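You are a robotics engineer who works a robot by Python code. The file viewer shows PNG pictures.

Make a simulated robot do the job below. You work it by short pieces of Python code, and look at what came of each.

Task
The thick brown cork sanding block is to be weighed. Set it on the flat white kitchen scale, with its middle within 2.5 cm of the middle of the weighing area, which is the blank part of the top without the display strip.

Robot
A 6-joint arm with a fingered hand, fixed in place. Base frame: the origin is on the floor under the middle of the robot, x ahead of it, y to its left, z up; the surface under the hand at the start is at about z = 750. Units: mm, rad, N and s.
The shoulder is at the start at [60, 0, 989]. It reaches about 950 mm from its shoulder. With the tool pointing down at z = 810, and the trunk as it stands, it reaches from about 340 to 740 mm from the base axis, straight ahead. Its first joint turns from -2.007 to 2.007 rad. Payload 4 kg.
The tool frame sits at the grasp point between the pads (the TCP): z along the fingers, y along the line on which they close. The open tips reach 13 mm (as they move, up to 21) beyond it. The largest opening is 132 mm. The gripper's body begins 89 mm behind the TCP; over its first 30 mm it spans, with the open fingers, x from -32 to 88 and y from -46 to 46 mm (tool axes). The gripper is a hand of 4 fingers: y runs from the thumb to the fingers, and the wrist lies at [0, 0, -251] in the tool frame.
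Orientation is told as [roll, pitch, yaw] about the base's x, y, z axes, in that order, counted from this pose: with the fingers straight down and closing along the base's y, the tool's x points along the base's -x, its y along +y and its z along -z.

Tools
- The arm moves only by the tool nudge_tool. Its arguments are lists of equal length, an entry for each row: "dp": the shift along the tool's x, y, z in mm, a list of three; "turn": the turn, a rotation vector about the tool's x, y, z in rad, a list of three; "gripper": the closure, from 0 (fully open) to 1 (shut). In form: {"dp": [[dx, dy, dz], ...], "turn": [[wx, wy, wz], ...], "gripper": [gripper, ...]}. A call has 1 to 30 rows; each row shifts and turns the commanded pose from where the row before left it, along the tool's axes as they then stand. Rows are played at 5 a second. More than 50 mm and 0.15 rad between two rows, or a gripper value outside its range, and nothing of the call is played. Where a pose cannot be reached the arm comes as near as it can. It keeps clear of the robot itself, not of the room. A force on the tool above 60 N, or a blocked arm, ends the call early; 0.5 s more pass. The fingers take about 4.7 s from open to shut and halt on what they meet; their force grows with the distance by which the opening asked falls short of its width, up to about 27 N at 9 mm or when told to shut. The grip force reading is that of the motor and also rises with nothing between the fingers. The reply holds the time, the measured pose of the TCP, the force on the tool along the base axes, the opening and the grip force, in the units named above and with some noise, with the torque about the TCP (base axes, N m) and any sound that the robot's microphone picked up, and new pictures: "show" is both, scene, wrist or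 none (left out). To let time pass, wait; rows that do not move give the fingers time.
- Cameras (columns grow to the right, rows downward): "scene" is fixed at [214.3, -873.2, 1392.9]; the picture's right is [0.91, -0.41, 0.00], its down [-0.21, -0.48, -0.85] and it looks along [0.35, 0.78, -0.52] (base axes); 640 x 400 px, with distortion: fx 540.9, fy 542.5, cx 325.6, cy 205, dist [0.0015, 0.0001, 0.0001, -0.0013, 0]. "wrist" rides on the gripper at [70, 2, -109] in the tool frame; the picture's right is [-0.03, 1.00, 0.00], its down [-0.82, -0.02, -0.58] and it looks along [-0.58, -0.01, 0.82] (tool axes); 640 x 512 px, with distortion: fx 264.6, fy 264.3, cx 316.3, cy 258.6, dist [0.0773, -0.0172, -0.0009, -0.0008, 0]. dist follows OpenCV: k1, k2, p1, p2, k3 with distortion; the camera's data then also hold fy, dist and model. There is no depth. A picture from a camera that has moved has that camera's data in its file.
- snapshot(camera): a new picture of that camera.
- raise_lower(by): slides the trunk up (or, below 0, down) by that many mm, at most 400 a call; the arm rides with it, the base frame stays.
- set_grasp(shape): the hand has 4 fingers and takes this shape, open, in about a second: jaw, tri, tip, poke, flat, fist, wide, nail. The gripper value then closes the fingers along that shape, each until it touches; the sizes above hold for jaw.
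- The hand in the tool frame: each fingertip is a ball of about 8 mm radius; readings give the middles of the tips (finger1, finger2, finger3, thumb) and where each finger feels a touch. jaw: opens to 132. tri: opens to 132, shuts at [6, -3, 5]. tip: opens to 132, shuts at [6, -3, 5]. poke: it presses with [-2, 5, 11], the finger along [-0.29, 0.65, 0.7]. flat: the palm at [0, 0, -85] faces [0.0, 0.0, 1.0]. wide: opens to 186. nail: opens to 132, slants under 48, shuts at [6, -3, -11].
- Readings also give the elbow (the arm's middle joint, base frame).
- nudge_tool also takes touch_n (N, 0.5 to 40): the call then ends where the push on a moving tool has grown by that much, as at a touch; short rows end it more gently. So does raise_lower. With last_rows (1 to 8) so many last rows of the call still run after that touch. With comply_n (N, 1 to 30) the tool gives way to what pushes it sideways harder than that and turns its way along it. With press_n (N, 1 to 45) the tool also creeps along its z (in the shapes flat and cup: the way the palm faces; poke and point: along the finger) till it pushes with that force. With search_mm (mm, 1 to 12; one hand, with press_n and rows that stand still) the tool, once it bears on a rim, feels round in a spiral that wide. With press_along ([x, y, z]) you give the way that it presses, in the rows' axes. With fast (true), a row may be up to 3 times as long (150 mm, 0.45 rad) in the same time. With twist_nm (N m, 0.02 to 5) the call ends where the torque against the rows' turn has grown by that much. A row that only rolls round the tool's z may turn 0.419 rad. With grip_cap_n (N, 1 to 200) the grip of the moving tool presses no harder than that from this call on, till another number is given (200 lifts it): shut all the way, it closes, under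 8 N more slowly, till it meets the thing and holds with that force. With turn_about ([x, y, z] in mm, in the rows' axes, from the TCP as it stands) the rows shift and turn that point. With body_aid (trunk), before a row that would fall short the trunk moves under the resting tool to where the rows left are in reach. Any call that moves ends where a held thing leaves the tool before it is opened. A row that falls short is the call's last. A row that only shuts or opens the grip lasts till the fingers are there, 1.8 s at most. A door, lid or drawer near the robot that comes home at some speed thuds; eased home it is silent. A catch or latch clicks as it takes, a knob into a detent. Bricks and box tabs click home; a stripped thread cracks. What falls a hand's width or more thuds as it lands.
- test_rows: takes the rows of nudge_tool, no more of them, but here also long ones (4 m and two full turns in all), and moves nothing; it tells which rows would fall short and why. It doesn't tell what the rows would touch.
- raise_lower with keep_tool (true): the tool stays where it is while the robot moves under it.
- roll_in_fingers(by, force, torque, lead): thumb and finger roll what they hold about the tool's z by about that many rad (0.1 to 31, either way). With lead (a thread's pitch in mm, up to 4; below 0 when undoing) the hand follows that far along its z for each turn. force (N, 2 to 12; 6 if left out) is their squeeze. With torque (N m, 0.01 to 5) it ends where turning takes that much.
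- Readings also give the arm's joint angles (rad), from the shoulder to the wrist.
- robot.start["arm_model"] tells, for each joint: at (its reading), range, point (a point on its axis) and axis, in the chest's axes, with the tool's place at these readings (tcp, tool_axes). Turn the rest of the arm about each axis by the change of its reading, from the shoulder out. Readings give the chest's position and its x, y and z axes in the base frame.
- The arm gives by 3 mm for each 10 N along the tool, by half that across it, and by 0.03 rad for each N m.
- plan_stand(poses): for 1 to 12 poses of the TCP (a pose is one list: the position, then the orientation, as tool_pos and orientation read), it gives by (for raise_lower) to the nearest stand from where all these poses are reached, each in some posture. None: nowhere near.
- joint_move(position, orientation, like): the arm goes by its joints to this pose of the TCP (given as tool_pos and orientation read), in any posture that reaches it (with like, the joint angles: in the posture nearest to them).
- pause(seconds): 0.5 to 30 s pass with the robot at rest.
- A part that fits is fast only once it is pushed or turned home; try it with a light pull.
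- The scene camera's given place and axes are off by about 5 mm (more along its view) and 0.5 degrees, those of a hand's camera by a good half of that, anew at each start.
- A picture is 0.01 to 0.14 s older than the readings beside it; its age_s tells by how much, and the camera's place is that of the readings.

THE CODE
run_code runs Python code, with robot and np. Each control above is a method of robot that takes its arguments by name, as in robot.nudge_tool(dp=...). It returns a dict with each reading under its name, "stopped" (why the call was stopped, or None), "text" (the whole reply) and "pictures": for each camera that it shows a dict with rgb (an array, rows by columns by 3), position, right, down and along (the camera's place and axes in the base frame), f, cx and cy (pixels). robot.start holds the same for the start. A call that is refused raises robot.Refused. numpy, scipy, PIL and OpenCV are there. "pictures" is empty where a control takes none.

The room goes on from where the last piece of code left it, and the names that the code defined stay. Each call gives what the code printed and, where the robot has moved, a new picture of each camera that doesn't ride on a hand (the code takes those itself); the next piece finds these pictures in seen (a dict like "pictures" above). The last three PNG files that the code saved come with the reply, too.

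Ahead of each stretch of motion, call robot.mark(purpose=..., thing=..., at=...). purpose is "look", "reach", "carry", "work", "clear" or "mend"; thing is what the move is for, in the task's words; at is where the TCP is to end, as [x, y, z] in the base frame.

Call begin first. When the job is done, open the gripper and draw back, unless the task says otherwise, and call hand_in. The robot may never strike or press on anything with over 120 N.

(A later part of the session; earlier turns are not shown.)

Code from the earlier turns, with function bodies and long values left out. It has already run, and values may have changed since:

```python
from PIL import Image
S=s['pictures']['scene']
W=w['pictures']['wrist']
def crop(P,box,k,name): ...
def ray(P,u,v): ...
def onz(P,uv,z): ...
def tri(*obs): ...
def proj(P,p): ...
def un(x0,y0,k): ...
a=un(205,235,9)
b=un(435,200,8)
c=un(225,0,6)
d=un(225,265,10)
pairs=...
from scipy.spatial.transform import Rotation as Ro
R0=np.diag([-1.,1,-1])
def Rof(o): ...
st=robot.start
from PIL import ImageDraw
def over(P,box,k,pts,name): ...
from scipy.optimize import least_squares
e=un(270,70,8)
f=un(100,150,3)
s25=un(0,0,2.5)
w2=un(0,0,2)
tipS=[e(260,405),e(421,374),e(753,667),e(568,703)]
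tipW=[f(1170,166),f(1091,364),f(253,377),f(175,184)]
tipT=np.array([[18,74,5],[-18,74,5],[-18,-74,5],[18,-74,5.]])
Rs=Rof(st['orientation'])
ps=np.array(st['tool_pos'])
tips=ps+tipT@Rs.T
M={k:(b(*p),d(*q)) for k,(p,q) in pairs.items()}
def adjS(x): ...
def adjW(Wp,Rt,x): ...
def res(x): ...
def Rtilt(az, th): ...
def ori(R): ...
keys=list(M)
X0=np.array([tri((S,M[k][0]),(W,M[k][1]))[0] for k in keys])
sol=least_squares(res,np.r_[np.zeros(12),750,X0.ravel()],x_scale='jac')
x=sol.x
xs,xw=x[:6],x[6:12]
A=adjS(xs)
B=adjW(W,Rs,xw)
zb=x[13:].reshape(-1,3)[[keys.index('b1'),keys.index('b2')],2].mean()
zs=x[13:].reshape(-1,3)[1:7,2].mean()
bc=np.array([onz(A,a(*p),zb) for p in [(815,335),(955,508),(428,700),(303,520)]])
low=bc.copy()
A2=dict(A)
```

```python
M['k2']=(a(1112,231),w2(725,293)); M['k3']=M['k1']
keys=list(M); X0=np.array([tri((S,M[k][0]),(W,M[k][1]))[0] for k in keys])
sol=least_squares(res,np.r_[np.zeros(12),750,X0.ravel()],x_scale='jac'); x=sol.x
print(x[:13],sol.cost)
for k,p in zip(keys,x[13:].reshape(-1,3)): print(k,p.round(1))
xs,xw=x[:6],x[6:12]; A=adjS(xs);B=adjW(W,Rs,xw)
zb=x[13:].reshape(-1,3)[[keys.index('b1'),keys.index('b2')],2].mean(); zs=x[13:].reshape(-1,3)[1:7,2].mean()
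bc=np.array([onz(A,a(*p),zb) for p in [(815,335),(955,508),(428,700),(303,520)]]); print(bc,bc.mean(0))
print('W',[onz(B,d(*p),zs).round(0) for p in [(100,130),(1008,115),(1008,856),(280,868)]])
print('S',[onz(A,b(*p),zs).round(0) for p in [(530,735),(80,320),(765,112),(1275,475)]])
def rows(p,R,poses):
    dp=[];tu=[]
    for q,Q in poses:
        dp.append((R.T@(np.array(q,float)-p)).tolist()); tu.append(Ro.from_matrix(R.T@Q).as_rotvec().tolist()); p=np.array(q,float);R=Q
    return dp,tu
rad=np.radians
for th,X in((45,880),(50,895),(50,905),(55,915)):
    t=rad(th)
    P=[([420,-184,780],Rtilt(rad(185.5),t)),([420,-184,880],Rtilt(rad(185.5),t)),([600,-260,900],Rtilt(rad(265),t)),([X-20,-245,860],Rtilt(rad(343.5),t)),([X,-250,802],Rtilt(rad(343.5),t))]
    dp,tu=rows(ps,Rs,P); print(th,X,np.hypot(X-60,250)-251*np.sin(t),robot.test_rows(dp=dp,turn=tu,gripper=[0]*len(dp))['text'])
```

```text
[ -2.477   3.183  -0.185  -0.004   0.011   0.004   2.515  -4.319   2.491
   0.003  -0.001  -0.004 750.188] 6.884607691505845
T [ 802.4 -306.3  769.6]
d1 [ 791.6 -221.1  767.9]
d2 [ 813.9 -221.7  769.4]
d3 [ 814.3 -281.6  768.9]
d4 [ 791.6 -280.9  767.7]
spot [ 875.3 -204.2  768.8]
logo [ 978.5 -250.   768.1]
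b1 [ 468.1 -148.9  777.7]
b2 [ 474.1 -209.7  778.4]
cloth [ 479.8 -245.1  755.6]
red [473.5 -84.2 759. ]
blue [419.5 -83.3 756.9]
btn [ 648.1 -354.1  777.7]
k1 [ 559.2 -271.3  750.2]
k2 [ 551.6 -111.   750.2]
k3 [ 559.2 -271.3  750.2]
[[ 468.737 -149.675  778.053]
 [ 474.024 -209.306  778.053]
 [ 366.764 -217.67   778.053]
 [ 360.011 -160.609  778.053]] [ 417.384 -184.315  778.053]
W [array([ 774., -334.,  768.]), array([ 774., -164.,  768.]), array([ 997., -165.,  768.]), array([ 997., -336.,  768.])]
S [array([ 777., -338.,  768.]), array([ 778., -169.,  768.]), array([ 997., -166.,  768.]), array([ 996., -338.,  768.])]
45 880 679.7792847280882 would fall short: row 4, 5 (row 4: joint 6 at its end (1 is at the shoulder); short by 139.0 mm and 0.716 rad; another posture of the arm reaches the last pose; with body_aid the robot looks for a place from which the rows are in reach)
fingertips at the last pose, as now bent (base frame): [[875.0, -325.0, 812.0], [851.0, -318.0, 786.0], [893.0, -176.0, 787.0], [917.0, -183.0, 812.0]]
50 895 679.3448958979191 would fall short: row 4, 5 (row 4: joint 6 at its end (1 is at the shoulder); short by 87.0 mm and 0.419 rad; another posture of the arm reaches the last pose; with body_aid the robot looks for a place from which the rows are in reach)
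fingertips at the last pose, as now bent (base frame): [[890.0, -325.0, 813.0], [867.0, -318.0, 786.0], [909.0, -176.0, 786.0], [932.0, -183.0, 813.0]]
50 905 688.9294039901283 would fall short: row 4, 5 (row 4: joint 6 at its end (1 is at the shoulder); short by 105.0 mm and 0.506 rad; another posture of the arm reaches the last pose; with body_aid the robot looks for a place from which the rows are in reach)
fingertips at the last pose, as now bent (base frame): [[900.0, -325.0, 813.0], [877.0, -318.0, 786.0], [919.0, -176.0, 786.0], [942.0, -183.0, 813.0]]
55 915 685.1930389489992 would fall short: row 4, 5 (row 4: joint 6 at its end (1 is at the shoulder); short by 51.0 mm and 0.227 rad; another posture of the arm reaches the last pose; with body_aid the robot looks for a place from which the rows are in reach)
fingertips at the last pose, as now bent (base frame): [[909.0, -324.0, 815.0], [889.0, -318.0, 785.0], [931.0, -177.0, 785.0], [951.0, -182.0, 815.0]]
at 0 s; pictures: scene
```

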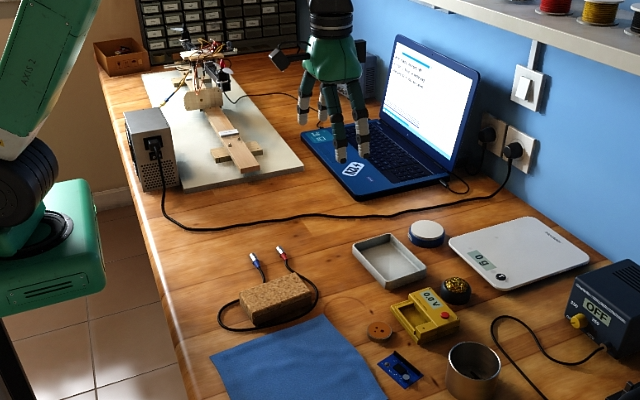

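```python
for th,X in((45,870),(45,880),(50,875),(50,885),(50,895),(50,905),(55,900),(55,915)):
    t=rad(th)
    P=[([420,-184,780],Rtilt(rad(185.5),t)),([420,-184,880],Rtilt(rad(185.5),t)),([600,-200,900],Rtilt(rad(85),t)),([X-20,-245,860],Rtilt(rad(343.5),t)),([X,-250,802],Rtilt(rad(343.5),t))]
    dp,tu=rows(ps,Rs,P); print(th,X,round(np.hypot(X-60,250)-251*np.sin(t)),robot.test_rows(dp=dp,turn=tu,gripper=[0]*len(dp))['text'].split('\n')[0])
print('forward')
for th in (45,50):
    t=rad(th)
    P=[([480,-180,950],Rtilt(rad(95),t/2)),([400,-184,860],Rtilt(rad(5.5),t)),([400,-184,788],Rtilt(rad(5.5),t))]
    dp,tu=rows(ps,Rs,P); print(th,robot.test_rows(dp=dp,turn=tu,gripper=[0]*len(dp))['text'].split('\n')[0])
```

```text
45 870 670 every row is in reach
45 880 680 every row is in reach
50 875 660 would fall short: row 3 (row 3: joint 5 at its end (1 is at the shoulder); short by 122.0 mm and 1.169 rad; another posture of the arm reaches the last pose; with body_aid the robot looks for a place from which the rows are in reach)
50 885 670 would fall short: row 3 (row 3: joint 5 at its end (1 is at the shoulder); short by 122.0 mm and 1.169 rad; another posture of the arm reaches the last pose; with body_aid the robot looks for a place from which the rows are in reach)
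50 895 679 would fall short: row 3 (row 3: joint 5 at its end (1 is at the shoulder); short by 122.0 mm and 1.169 rad; another posture of the arm reaches the last pose; with body_aid the robot looks for a place from which the rows are in reach)
50 905 689 would fall short: row 3 (row 3: joint 5 at its end (1 is at the shoulder); short by 122.0 mm and 1.169 rad; another posture of the arm reaches the last pose; with body_aid the robot looks for a place from which the rows are in reach)
55 900 671 would fall short: row 3, 4, 5 (row 3: joint 5 at its end (1 is at the shoulder); short by 146.0 mm and 1.396 rad; another posture of the arm reaches the last pose; with body_aid the robot looks for a place from which the rows are in reach)
55 915 685 would fall short: row 3, 4, 5 (row 3: joint 5 at its end (1 is at the shoulder); short by 146.0 mm and 1.396 rad; another posture of the arm reaches the last pose; with body_aid the robot looks for a place from which the rows are in reach)
forward
45 would fall short: row 2, 3 (row 2: joint 3 at its end (1 is at the shoulder); short by 8.0 mm and 0.105 rad; the last pose is in reach with the trunk moved by 100.0 mm; with body_aid the robot looks for a place from which the rows are in reach)
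50 would fall short: row 2, 3 (row 2: joint 3 at its end (1 is at the shoulder); short by 12.0 mm and 0.157 rad; the last pose is in reach with the trunk moved by 100.0 mm; with body_aid the robot looks for a place from which the rows are in reach)
at 0 s; pictures: scene
```

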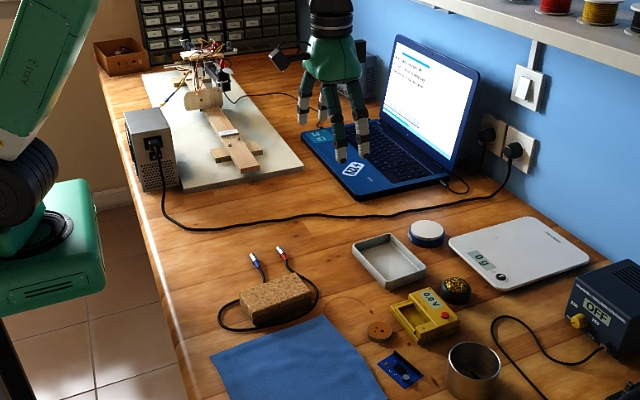

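```python
TH=rad(52); AZ0=rad(185.2); AZ1=rad(-14)
ss=lambda s:(lambda u:u*u*(3-2*u))(np.clip(s,0,1))
def carry_path(p0,p1,n=30,az0=AZ0):
    # p0: lifted pose, p1: pose over the scale
    def trap(s,a=.18):
        v=1/(1-a); return v*s*s/(2*a) if s<a else (1-v*(1-s)**2/(2*a) if s>1-a else v*(s-a/2))
    w0=p0-251*Rtilt(az0,TH)[:,2]; w1=p1-251*Rtilt(AZ1,TH)[:,2]; out=[]
    for i in range(1,n+1):
        s=trap(i/n); R=Rtilt(az0+(AZ1-az0)*s,TH)
        w=w0+(w1-w0)*s+np.sin(np.pi*s)*np.array([-75,-130,15])
        out.append((w+251*R[:,2],R))
    return out
g=np.array([419,-184,788.]); lift=g+[0,0,65]
for X in (890,895,900,905):
    C=carry_path(lift,np.array([X-4,-248,855.]))
    P=[(g+[0,0,70],Rtilt(AZ0,TH)),(g,Rtilt(AZ0,TH)),(lift,Rtilt(AZ0,TH))]+C[1::2]+[([X,-249,804],Rtilt(AZ1,TH))]
    dp,tu=rows(ps,Rs,P); print(X,robot.test_rows(dp=dp,turn=tu,gripper=[0]*len(dp))['text'].split('\n')[0])
dp,tu=rows(lift,Rtilt(AZ0,TH),C); print(np.linalg.norm(dp,axis=1).max(),np.linalg.norm(tu,axis=1).max())
print(np.array([c_[0] for c_ in C]).round(0)[1::2])
```

```text
890 every row is in reach
895 every row is in reach
900 every row is in reach
905 every row is in reach
33.117170951676655 0.14132910040539506
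[[ 416. -180.  854.]
 [ 411. -169.  856.]
 [ 414. -151.  859.]
 [ 433. -134.  863.]
 [ 467. -121.  866.]
 [ 514. -114.  868.]
 [ 572. -113.  869.]
 [ 635. -120.  869.]
 [ 699. -134.  868.]
 [ 761. -154.  866.]
 [ 815. -179.  864.]
 [ 859. -205.  861.]
 [ 887. -229.  858.]
 [ 898. -244.  856.]
 [ 901. -248.  855.]]
at 0 s; pictures: scene
```

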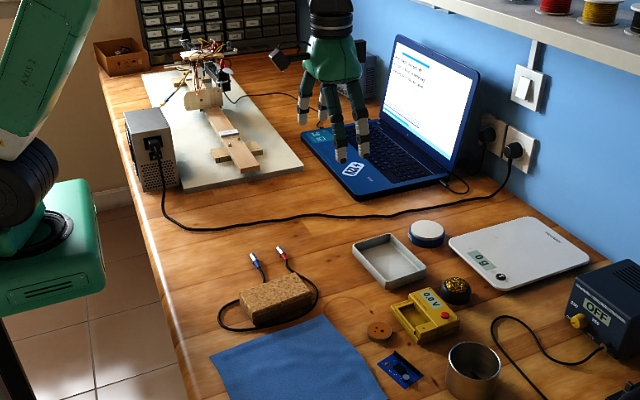

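```python
cur=[ps.copy(),Rs.copy()]
def line(p1,R1,n,ease=True):
    p0,Ra=cur; rv=Ro.from_matrix(Ra.T@R1).as_rotvec(); out=[]
    for i in range(1,n+1):
        s=ss(i/n) if ease else i/n
        out.append((p0+(np.array(p1,float)-p0)*s,Ra@Ro.from_rotvec(rv*s).as_matrix()))
    return out
def play(P,grip,**kw):
    dp,tu=rows(cur[0],cur[1],P)
    gr=list(grip) if np.ndim(grip) else [grip]*len(dp)
    r=robot.nudge_tool(dp=dp,turn=tu,gripper=[float(v) for v in gr],**kw)
    cur[:]=[np.array(P[-1][0],float),P[-1][1]] if not r['stopped'] else [np.array(r['tool_pos']),Rof(r['orientation'])]
    print(r['text']); return r
o_,d_=ray(A,535,40); print('shelf/wall',o_+d_*(1045-o_[0])/d_[0])
pre=[428,-183.5,840]
robot.mark(purpose='reach',thing='cork sanding block',at=pre)
r=play(line(pre,Rtilt(AZ0,TH),12),np.linspace(.03,.3,12),show='both')
print(ori(cur[1]))
W1=adjW(r['pictures']['wrist'],Rof(r['orientation']),xw)
over(W1,(0,0,640,512),2,bc,'w.png')
```

```text
shelf/wall [1045.     -37.215 1095.276]
time: 3.0
tool_pos: [430.2, -183.3, 840.8]
orientation: [0.005, 0.908, 0.092]
contact_force: [0.0, 0.2, -0.3]
ft_torque: [-0.02, -0.02, -0.03]
width: 88.4
finger_force: 0.1
shape: jaw
fingertips: [[18.4, 54.5, 5.8], [-18.2, 53.6, 6.0], [-18.2, -53.9, 5.4], [18.1, -53.9, 6.0]]
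joint angles: [0.284, 0.99, 0.0, 1.33, -0.291, 1.689, -1.845]
elbow: [392.1, -96.9, 1169.7]
joints allow a turn about the tool's z of: [4.712, -1.047]
trunk travel left (down, up): [-696.0, 294.0]
chest position: [0.0, 0.3, 990.0]
chest axes: [[1.0, 0.0, 0.0], [0.0, 1.0, 0.0], [0.0, 0.0, 1.0]]
[0.    0.908 0.091]
at 3 s; pictures: scene, w.png
```

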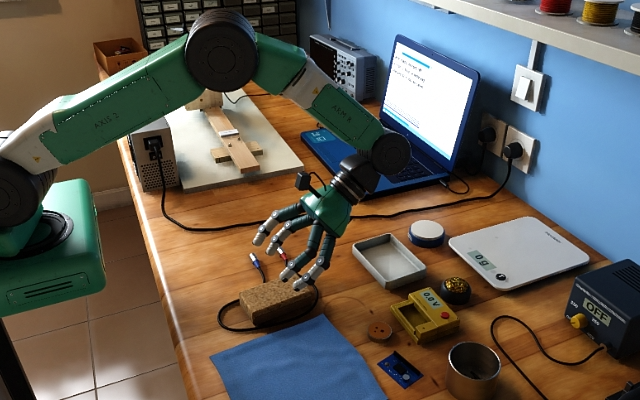

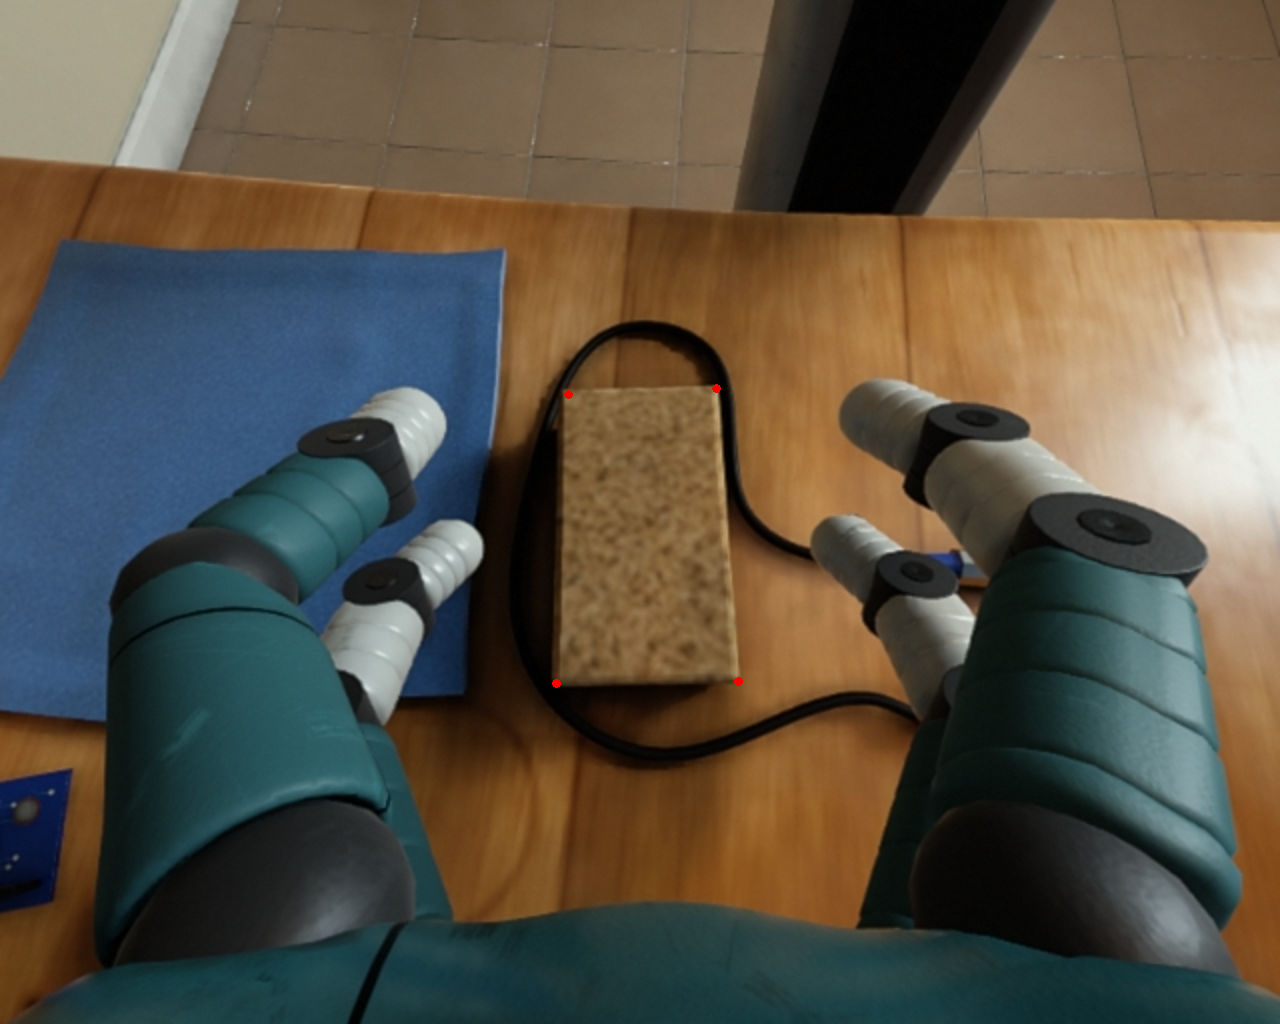

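```python
bw=np.array([onz(W1,w2(*p),778) for p in [(740,681),(554,685),(564,391),(718,386)]]); print(bw,bw.mean(0))
ax=(bw[0]+bw[1]-bw[2]-bw[3]); print(np.degrees(np.arctan2(ax[1],ax[0])))
TH=rad(55); AZ0=np.pi+np.arctan2(ax[1],ax[0])
g=np.r_[bw.mean(0)[:2]+[0,0],784.5]; lift=g+[0,0,65]
C=carry_path(lift,np.array([904,-249,850.]))
P=[(g,Rtilt(AZ0,TH)),(lift,Rtilt(AZ0,TH))]+C[1::2]+[([911,-251,800],Rtilt(AZ1,TH))]
dp,tu=rows(*cur,P); T=robot.test_rows(dp=dp,turn=tu,gripper=[.3]*len(dp))['text']; print(T)
if T.startswith('every'):
    robot.mark(purpose='reach',thing='cork sanding block',at=g.tolist())
    L=line(g,Rtilt(AZ0,TH),6)
    r=play(L+[L[-1]]*3,[.3,.31,.33,.35,.37,.39,.62,.62,.62],show='both')
    W2=adjW(r['pictures']['wrist'],Rof(r['orientation']),xw)
    over(W2,(0,0,640,512),2,bw,'w.png')
    crop(r['pictures']['scene'],(205,215,365,345),7,'a.png')
```

```text
[[ 468.662 -148.87   778.   ]
 [ 474.793 -209.992  778.   ]
 [ 365.609 -219.484  778.   ]
 [ 359.225 -159.693  778.   ]] [ 417.072 -184.51   778.   ]
5.308931436808282
every row is in reach
fingertips at the last pose, as now bent (base frame): [[914.0, -307.0, 812.0], [894.0, -302.0, 783.0], [920.0, -197.0, 783.0], [940.0, -202.0, 812.0]]
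time: 6.6
tool_pos: [417.1, -182.6, 785.1]
orientation: [-0.002, 0.957, 0.085]
contact_force: [-0.3, 0.1, 0.5]
mean force: [0.09, 0.24, -0.01]
ft_torque: [-0.01, -0.02, 0.01]
width: 51.6
finger_force: 0.1
shape: jaw
fingertips: [[17.6, 33.0, 4.8], [-18.4, 37.2, 5.9], [-18.5, -36.8, 5.9], [17.8, -33.5, 4.8]]
touch: [-, [-18.7, 31.0, 6.2], [-17.5, -31.3, 5.9], -]
joint angles: [0.286, 1.093, 0.0, 1.347, -0.305, 1.621, -1.808]
elbow: [407.5, -104.7, 1138.0]
joints allow a turn about the tool's z of: [4.712, -1.047]
trunk travel left (down, up): [-696.0, 294.0]
chest position: [0.0, 0.3, 990.0]
chest axes: [[1.0, 0.0, 0.0], [0.0, 1.0, 0.0], [0.0, 0.0, 1.0]]
at 7 s; pictures: scene, w.png, a.png
```

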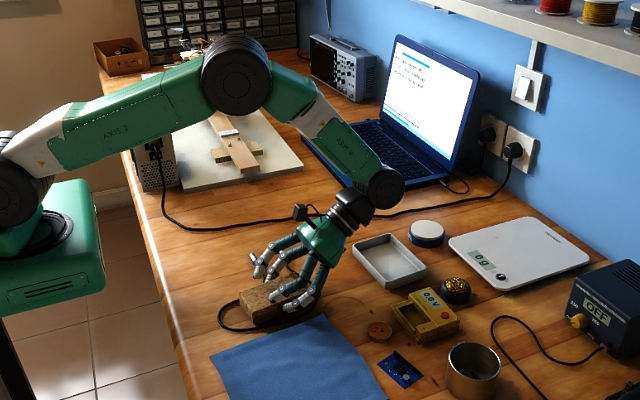

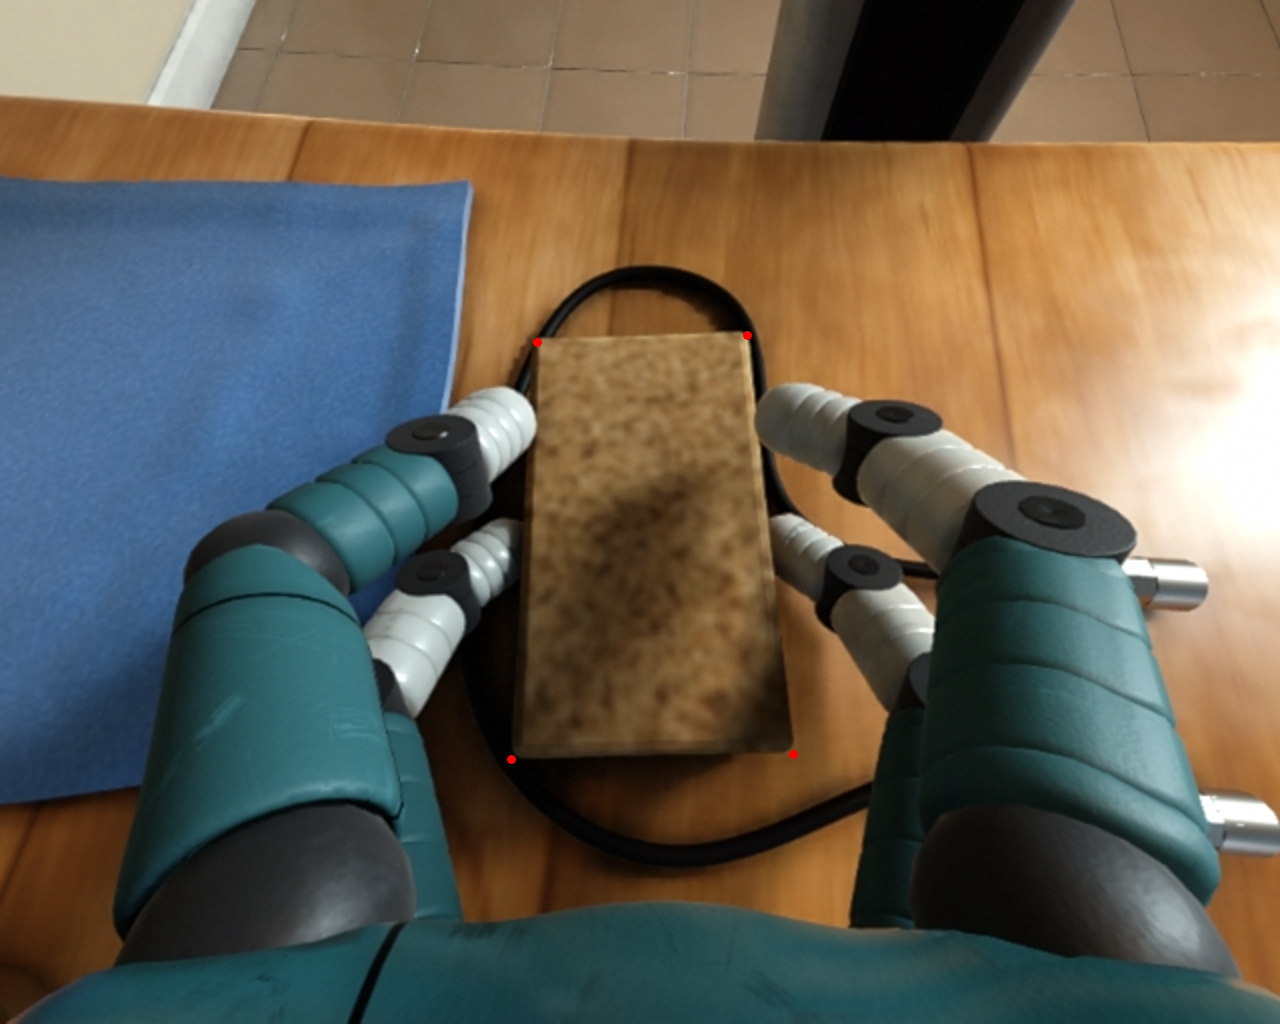

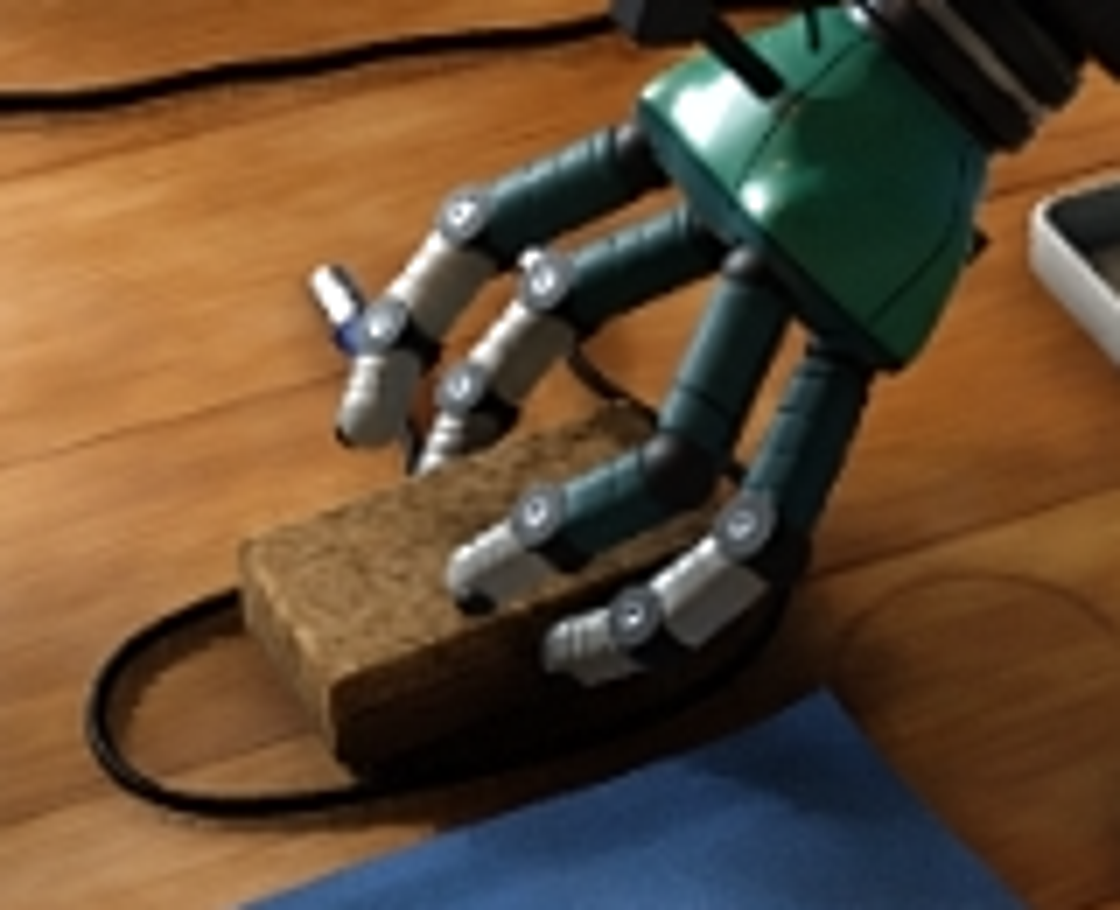

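```python
rg=r
robot.mark(purpose='carry',thing='cork sanding block',at=lift.tolist())
L=line(lift,cur[1],6)
r=play([(cur[0],cur[1])]+L,.70,show='both')
W3=adjW(r['pictures']['wrist'],Rof(r['orientation']),xw)
bg=np.array([onz(W2,w2(*p),778) for p in [(794,751),(511,758),(537,339),(748,331)]])
bt=(bg-rg['tool_pos'])@Rof(rg['orientation']); print(bg.mean(0),bt.mean(0))
over(W3,(0,0,640,512),2,r['tool_pos']+bt@Rof(r['orientation']).T,'w.png')
A1=dict(A); A1['rgb']=r['pictures']['scene']['rgb']
over(A1,(205,195,365,345),7,r['tool_pos']+bt@Rof(r['orientation']).T,'a.png')
```

```text
time: 8.9
tool_pos: [417.6, -182.7, 850.7]
orientation: [-0.002, 0.955, 0.085]
contact_force: [-0.6, 1.0, -1.1]
ft_torque: [0.02, 0.06, 0.01]
width: 44.0
finger_force: 0.0
shape: jaw
fingertips: [[17.6, 27.4, 4.9], [-17.2, 36.4, 5.7], [-17.1, -36.0, 6.2], [17.6, -27.9, 5.0]]
touch: [-, [-17.8, 30.2, 6.3], [-18.0, -30.9, 5.2], -]
joint angles: [0.284, 0.974, 0.0, 1.361, -0.307, 1.719, -1.838]
elbow: [391.0, -94.5, 1179.0]
joints allow a turn about the tool's z of: [4.712, -1.047]
trunk travel left (down, up): [-696.0, 294.0]
chest position: [0.0, 0.3, 990.0]
chest axes: [[1.0, 0.0, 0.0], [0.0, 1.0, 0.0], [0.0, 0.0, 1.0]]
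[ 416.274 -184.407  778.   ] [-5.241 -1.721  4.891]
at 9 s; pictures: scene, w.png, a.png
```

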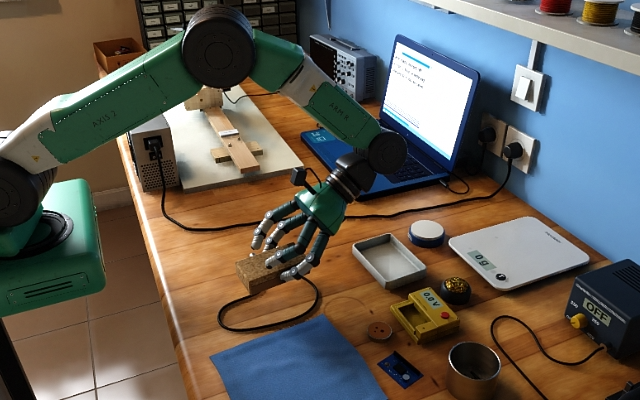

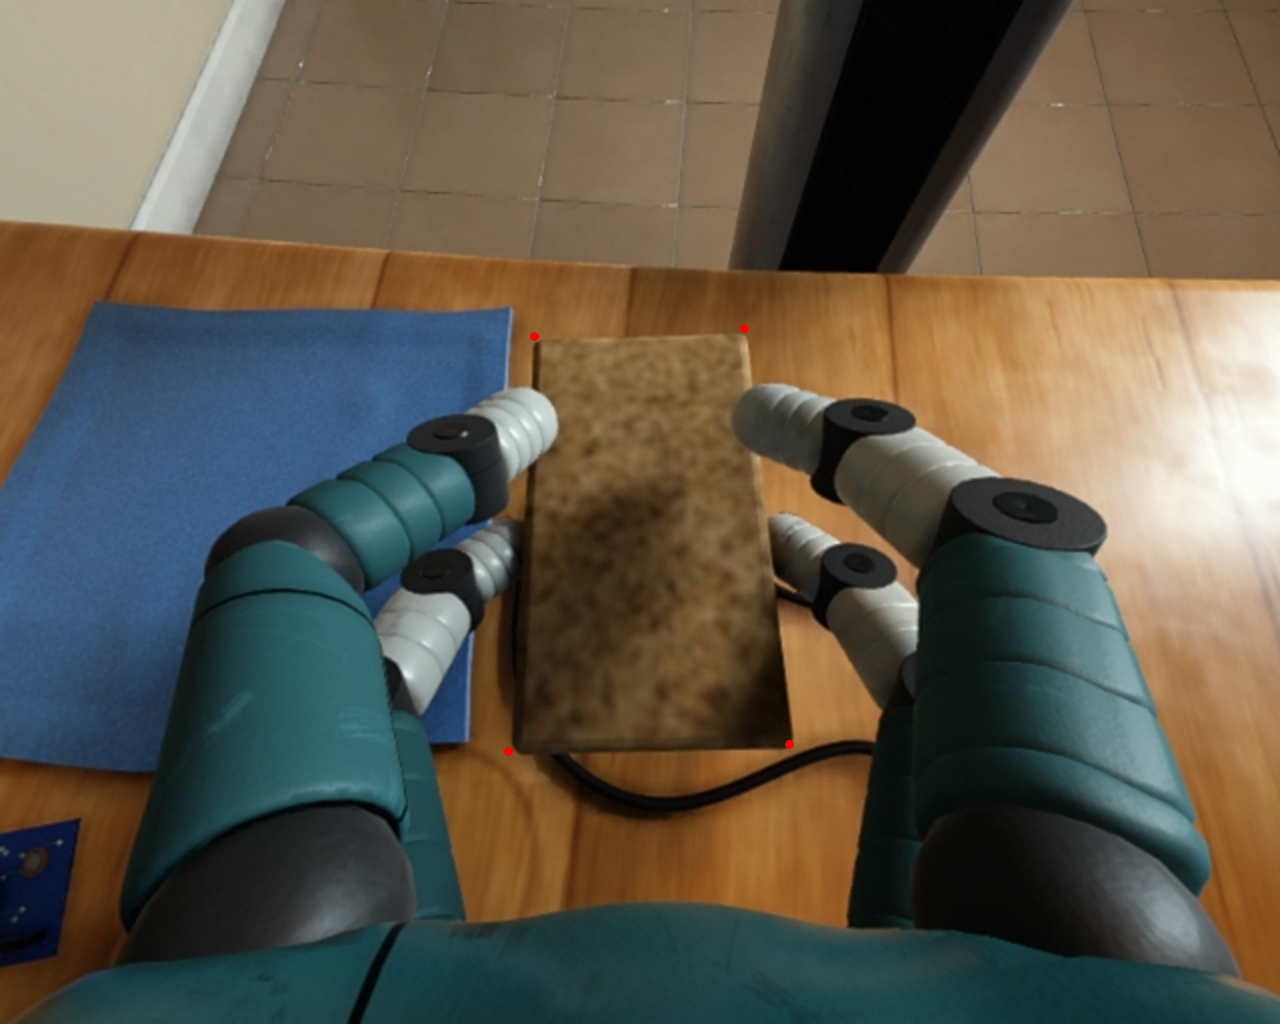

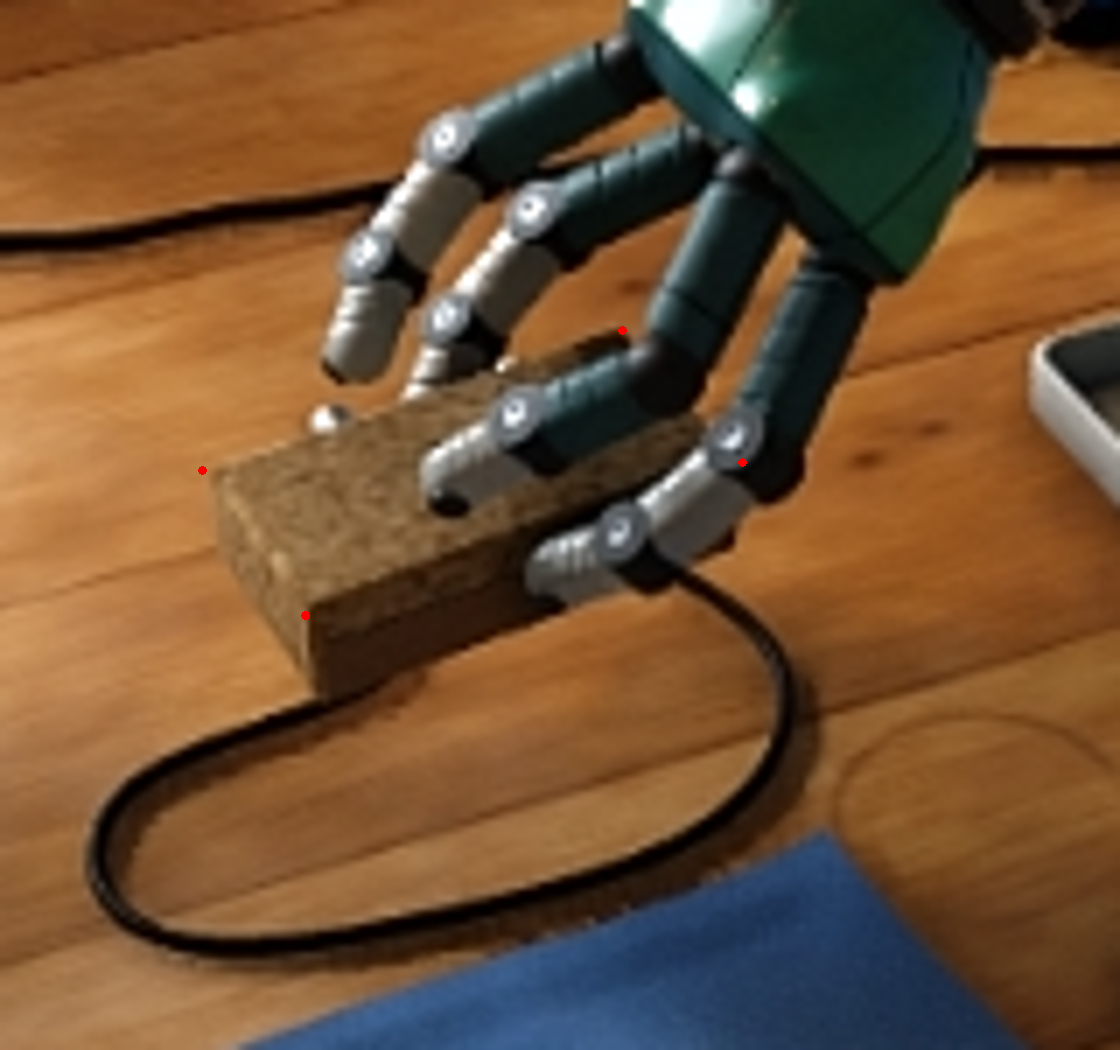

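```python
above=np.array([905,-249.5,836.])
C=carry_path(cur[0],above,az0=AZ0)
dp,tu=rows(*cur,C); T=robot.test_rows(dp=dp,turn=tu,gripper=[.7]*len(dp))['text']; print(T,np.linalg.norm(tu,axis=1).max())
if T.startswith('every'):
    robot.mark(purpose='carry',thing='cork sanding block',at=above.tolist())
    r=play(C,.70,show='both')
    W4=adjW(r['pictures']['wrist'],Rof(r['orientation']),xw)
    sc=np.array([[775,-336,768.5],[775,-166,768.5],[997,-166,768.5],[997,-337,768.5],[802.4,-306.3,769.6]])
    pts=np.r_[r['tool_pos']+bt@Rof(r['orientation']).T,sc]
    over(W4,(0,0,640,512),2,pts,'w.png')
    A1['rgb']=r['pictures']['scene']['rgb']
    over(A1,(420,160,610,310),6,pts,'a.png')
```

```text
every row is in reach
fingertips at the last pose, as now bent (base frame): [[913.0, -279.0, 848.0], [892.0, -283.0, 818.0], [909.0, -213.0, 818.0], [926.0, -225.0, 848.0]] 0.14140638545544512
time: 15.5
tool_pos: [905.9, -249.2, 835.7]
orientation: [-0.004, 0.957, 2.894]
contact_force: [-0.5, -1.2, -0.3]
ft_torque: [-0.02, 0.03, 0.03]
width: 43.9
finger_force: 0.0
shape: jaw
fingertips: [[17.6, 27.4, 4.9], [-18.3, 35.0, 6.0], [-17.1, -36.0, 6.2], [17.6, -27.9, 5.0]]
touch: [-, [-18.2, 30.8, 5.3], [-17.9, -31.7, 5.9], -]
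joint angles: [0.302, 1.288, 0.0, 0.682, 0.225, 0.22, 1.321]
elbow: [426.1, -115.0, 1063.9]
joints allow a turn about the tool's z of: [1.745, -4.363]
trunk travel left (down, up): [-696.0, 294.0]
chest position: [0.1, 0.3, 990.0]
chest axes: [[1.0, 0.0, -0.0001], [0.0, 1.0, 0.0], [0.0001, 0.0, 1.0]]
at 15 s; pictures: scene, w.png, a.png
```

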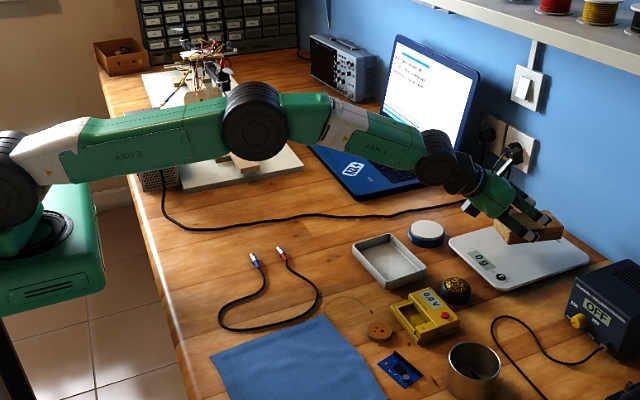

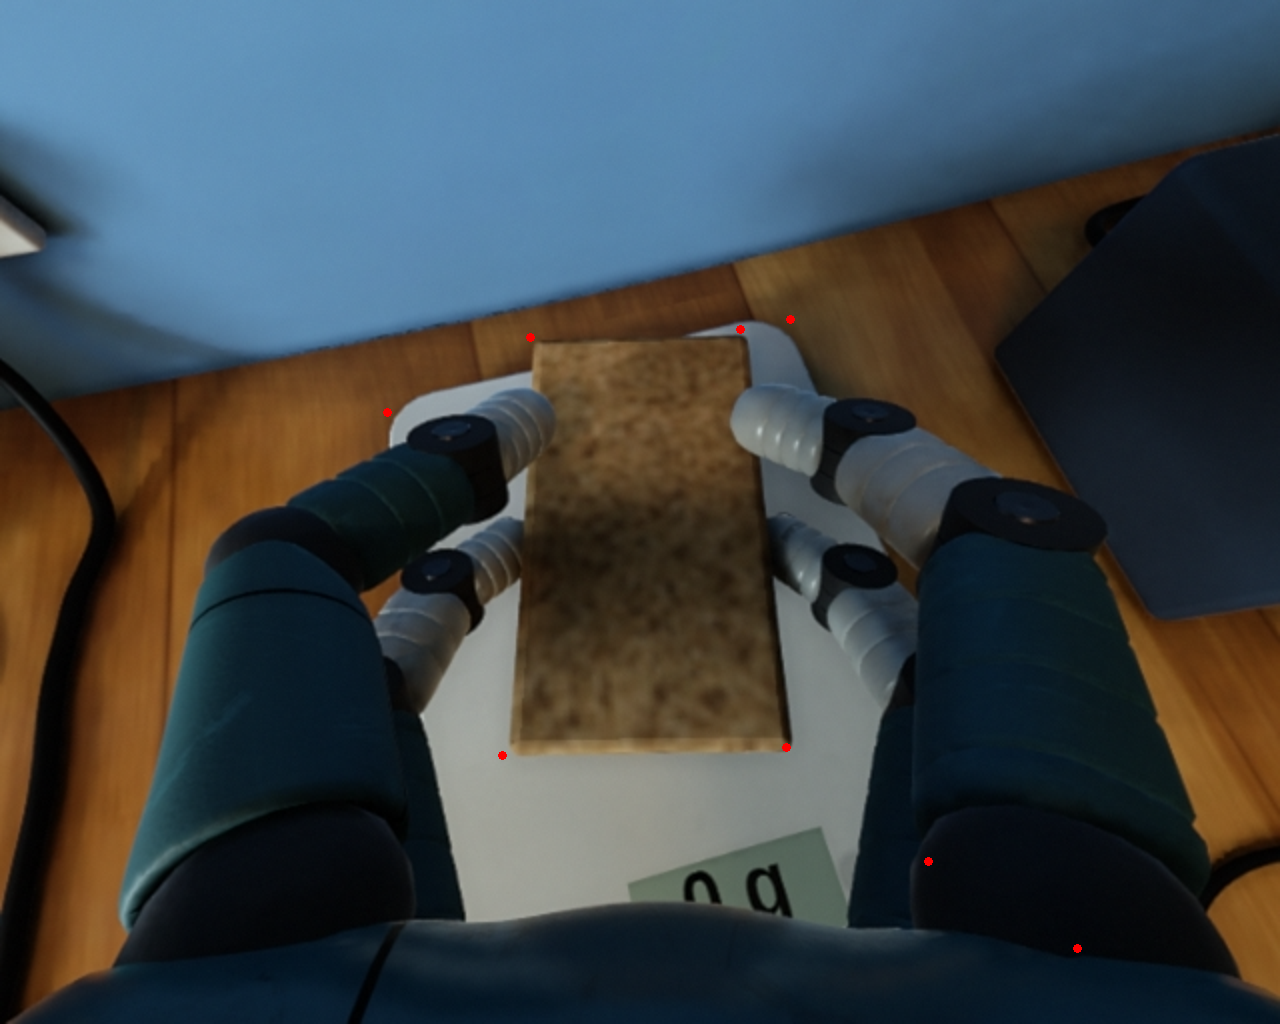

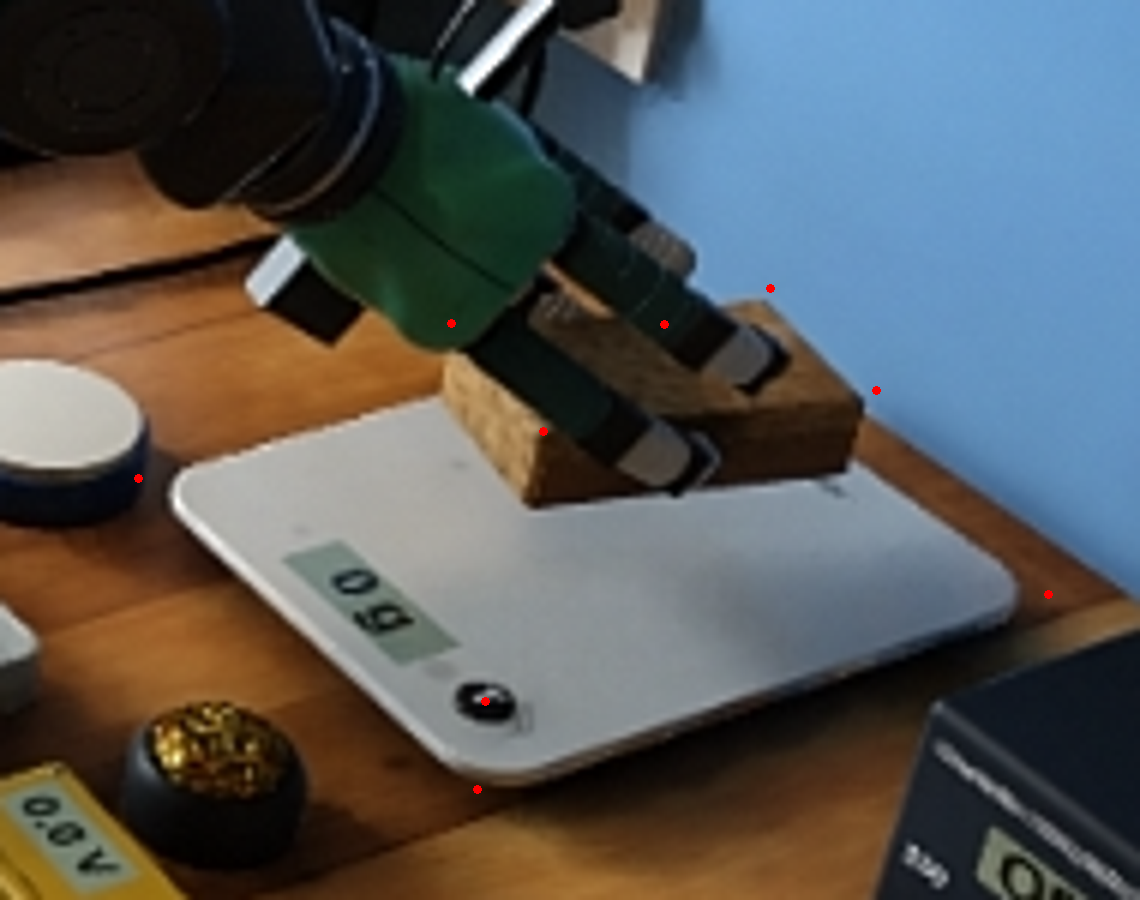

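```python
print(tri((W4,w2(628,883)),(A,M['d2'][0]),(B,M['d2'][1])),tri((W4,w2(821,827)),(A,M['d3'][0]),(B,M['d3'][1])))
for z in (768.5,771):
    print(z,[onz(W4,w2(*p),z).round(1)[:2] for p in [(628,883),(821,827),(450,387),(720,326),(389,440),(808,375),(885,548)]])
print((r['tool_pos']+bt@Rof(r['orientation']).T).mean(0))
print(np.mean([onz(W4,w2(*p),828) for p in [(791,750),(510,754),(533,342),(746,336)]],axis=0))
```

```text
(array([ 816. , -220.6,  767.4]), [np.float64(1.0), np.float64(0.8), np.float64(1.4)]) (array([ 815.9, -280.9,  767.4]), [np.float64(0.8), np.float64(0.7), np.float64(1.1)])
768.5 [array([ 817.1, -220. ]), array([ 816.8, -280. ]), array([1002.1, -191.9]), array([1001.7, -307.5]), array([ 983.9, -165.3]), array([ 968.8, -334.4]), array([ 892.9, -334.6])]
771 [array([ 817.7, -220.3]), array([ 817.4, -279.5]), array([1000.2, -192.5]), array([ 999.8, -306.6]), array([ 982.3, -166.3]), array([ 967.4, -333.1]), array([ 892.4, -333.3])]
[ 907.271 -247.751  828.602]
[ 906.005 -248.778  828.   ]
at 15 s; pictures: none, as the robot has not moved
```

```python
put=np.array([909.5,-251.3,799.5])
robot.mark(purpose='carry',thing='cork sanding block onto the kitchen scale',at=put.tolist())
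Rp=cur[1]
P=[([906.5,-250.1,829],Rp),([908.5,-250.9,820],Rp),([909.5,-251.3,812],Rp)]+[([909.5,-251.3,z],Rp) for z in (808,805.5,803.5,802,800.7,799.5)]
r=play(P,.70,touch_n=2.5,show='both')
W5=adjW(r['pictures']['wrist'],Rof(r['orientation']),xw)
crop(W5,(0,0,640,512),2,'w.png')
crop(r['pictures']['scene'],(420,160,610,310),6,'a.png')
```

```text
time: 18.1
tool_pos: [911.2, -252.0, 803.9]
orientation: [-0.005, 0.957, 2.894]
contact_force: [0.3, 0.5, 0.2]
ft_torque: [0.04, -0.01, -0.02]
width: 43.9
finger_force: 0.0
shape: jaw
fingertips: [[17.6, 27.4, 4.9], [-18.3, 35.0, 6.0], [-17.1, -36.0, 6.2], [17.6, -27.9, 5.0]]
touch: [-, [-17.9, 30.0, 6.0], [-18.3, -31.4, 5.6], -]
joint angles: [0.3, 1.375, 0.0, 0.586, 0.216, 0.225, 1.33]
elbow: [433.2, -114.9, 1030.3]
joints allow a turn about the tool's z of: [1.745, -4.363]
trunk travel left (down, up): [-696.0, 294.0]
chest position: [-0.1, 0.3, 990.0]
chest axes: [[1.0, 0.0, 0.0001], [0.0, 1.0, 0.0], [-0.0001, 0.0, 1.0]]
stopped in row 9: the force on the tool changed by as much as was asked; the commanded pose now lies on the row's line, as far along as the tool got
at 18 s; pictures: scene, w.png, a.png
```

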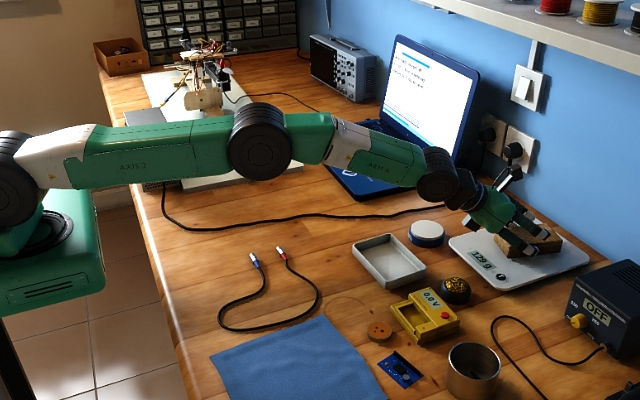

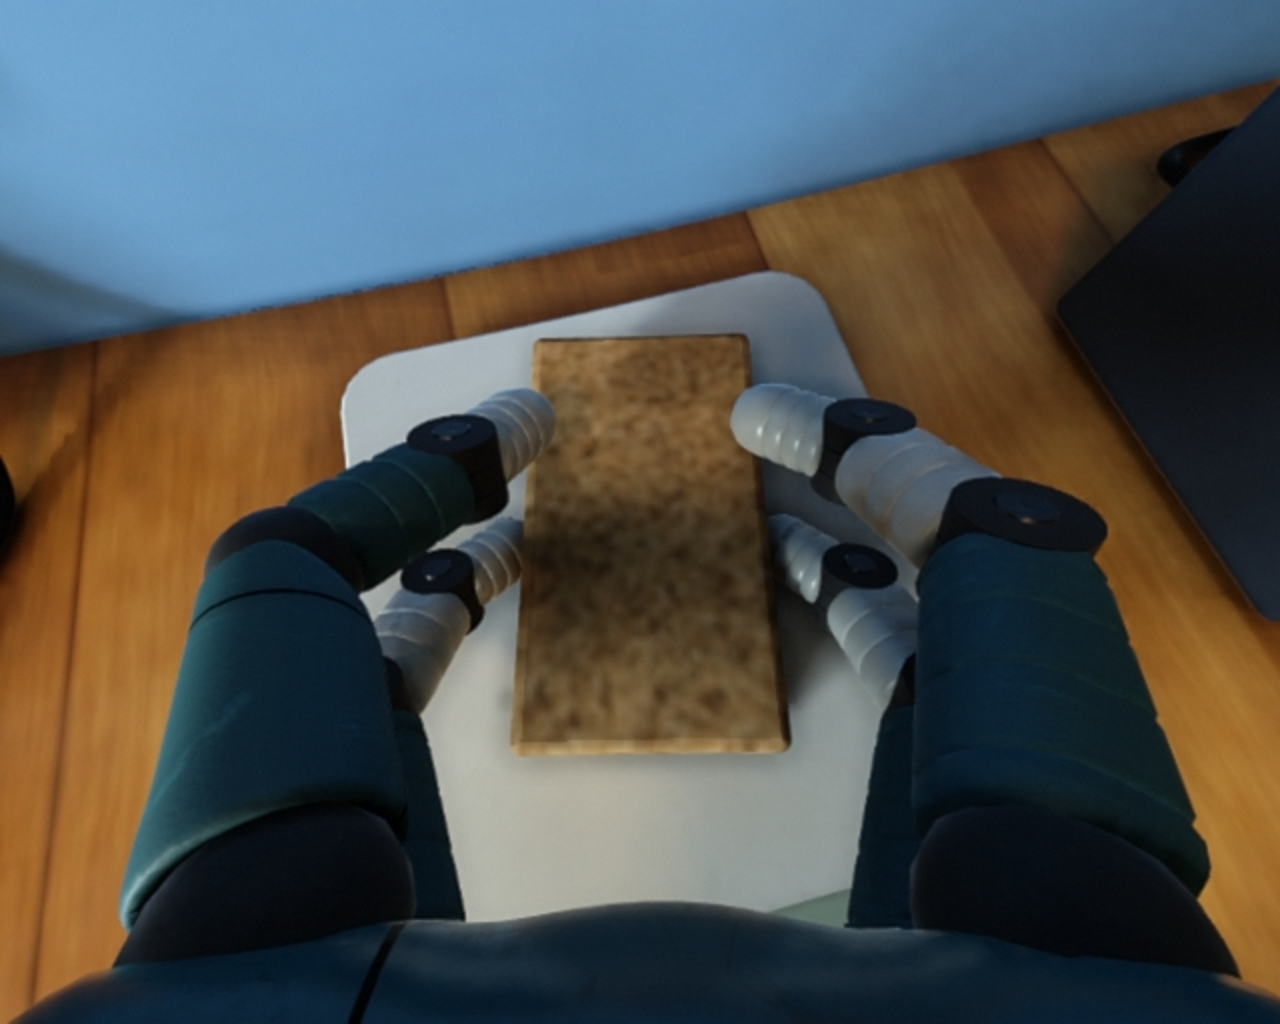

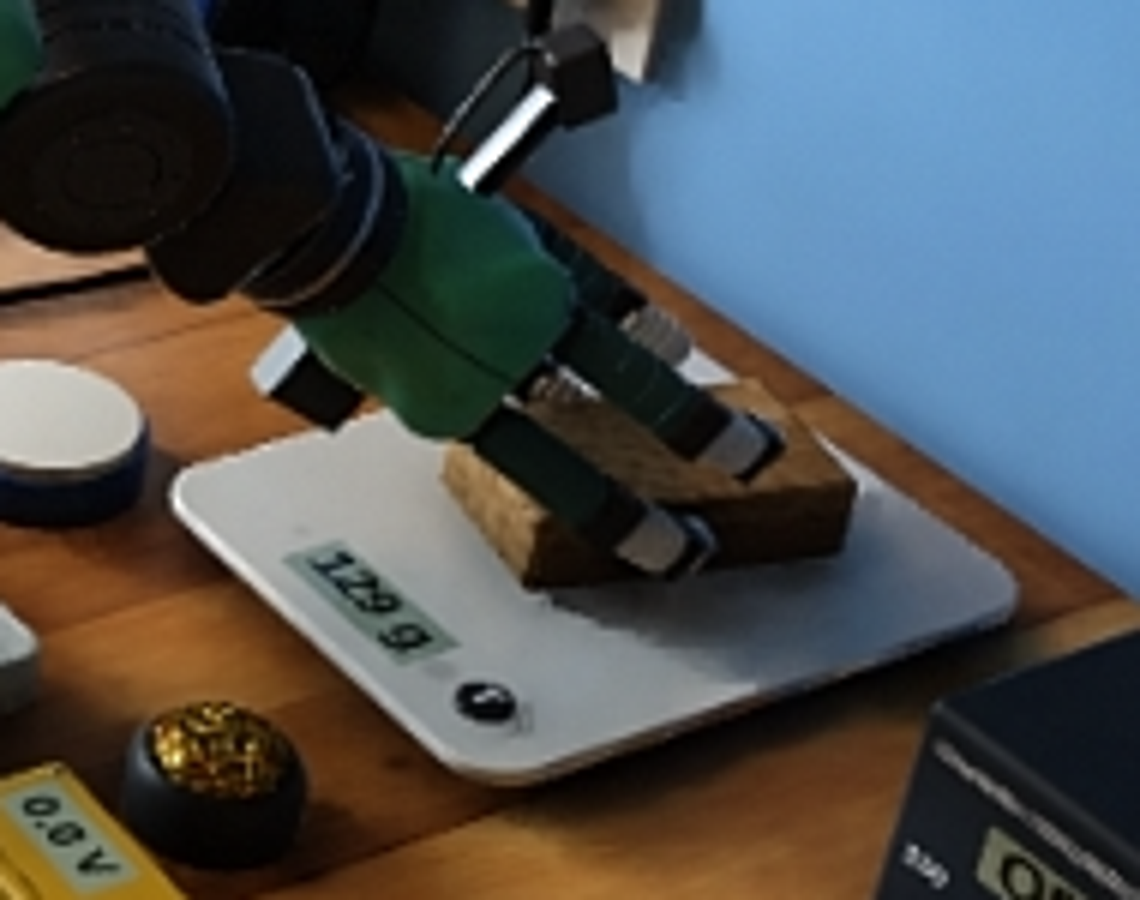

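```python
end=cur[0]+[-115,29,125]
robot.mark(purpose='clear',thing='cork sanding block',at=end.tolist())
L=line(end,cur[1],9)
r=play([(cur[0],cur[1])]+L,[.33]+list(np.linspace(.29,0,9)),show='both')
W6=adjW(r['pictures']['wrist'],Rof(r['orientation']),xw)
crop(W6,(0,0,640,512),2,'w.png')
crop(W6,(230,120,430,300),6,'c.png')
crop(r['pictures']['scene'],(420,160,610,310),6,'a.png')
```

```text
time: 22.8
tool_pos: [794.9, -222.4, 929.2]
orientation: [-0.005, 0.957, 2.894]
contact_force: [0.3, 0.1, 0.6]
ft_torque: [-0.01, 0.0, -0.01]
width: 131.1
finger_force: 0.0
shape: jaw
fingertips: [[18.1, 73.6, 4.9], [-17.8, 74.2, 5.1], [-17.8, -73.9, 4.6], [18.3, -74.4, 4.9]]
joint angles: [0.314, 0.801, 0.0, 1.456, 2.468, 0.094, -0.937]
elbow: [351.2, -96.3, 1237.1]
joints allow a turn about the tool's z of: [4.189, -2.094]
trunk travel left (down, up): [-696.0, 294.0]
chest position: [-0.4, -0.2, 990.5]
chest axes: [[1.0, 0.0, -0.0001], [0.0, 1.0, 0.0], [0.0001, 0.0, 1.0]]
at 23 s; pictures: scene, w.png, c.png, a.png
```

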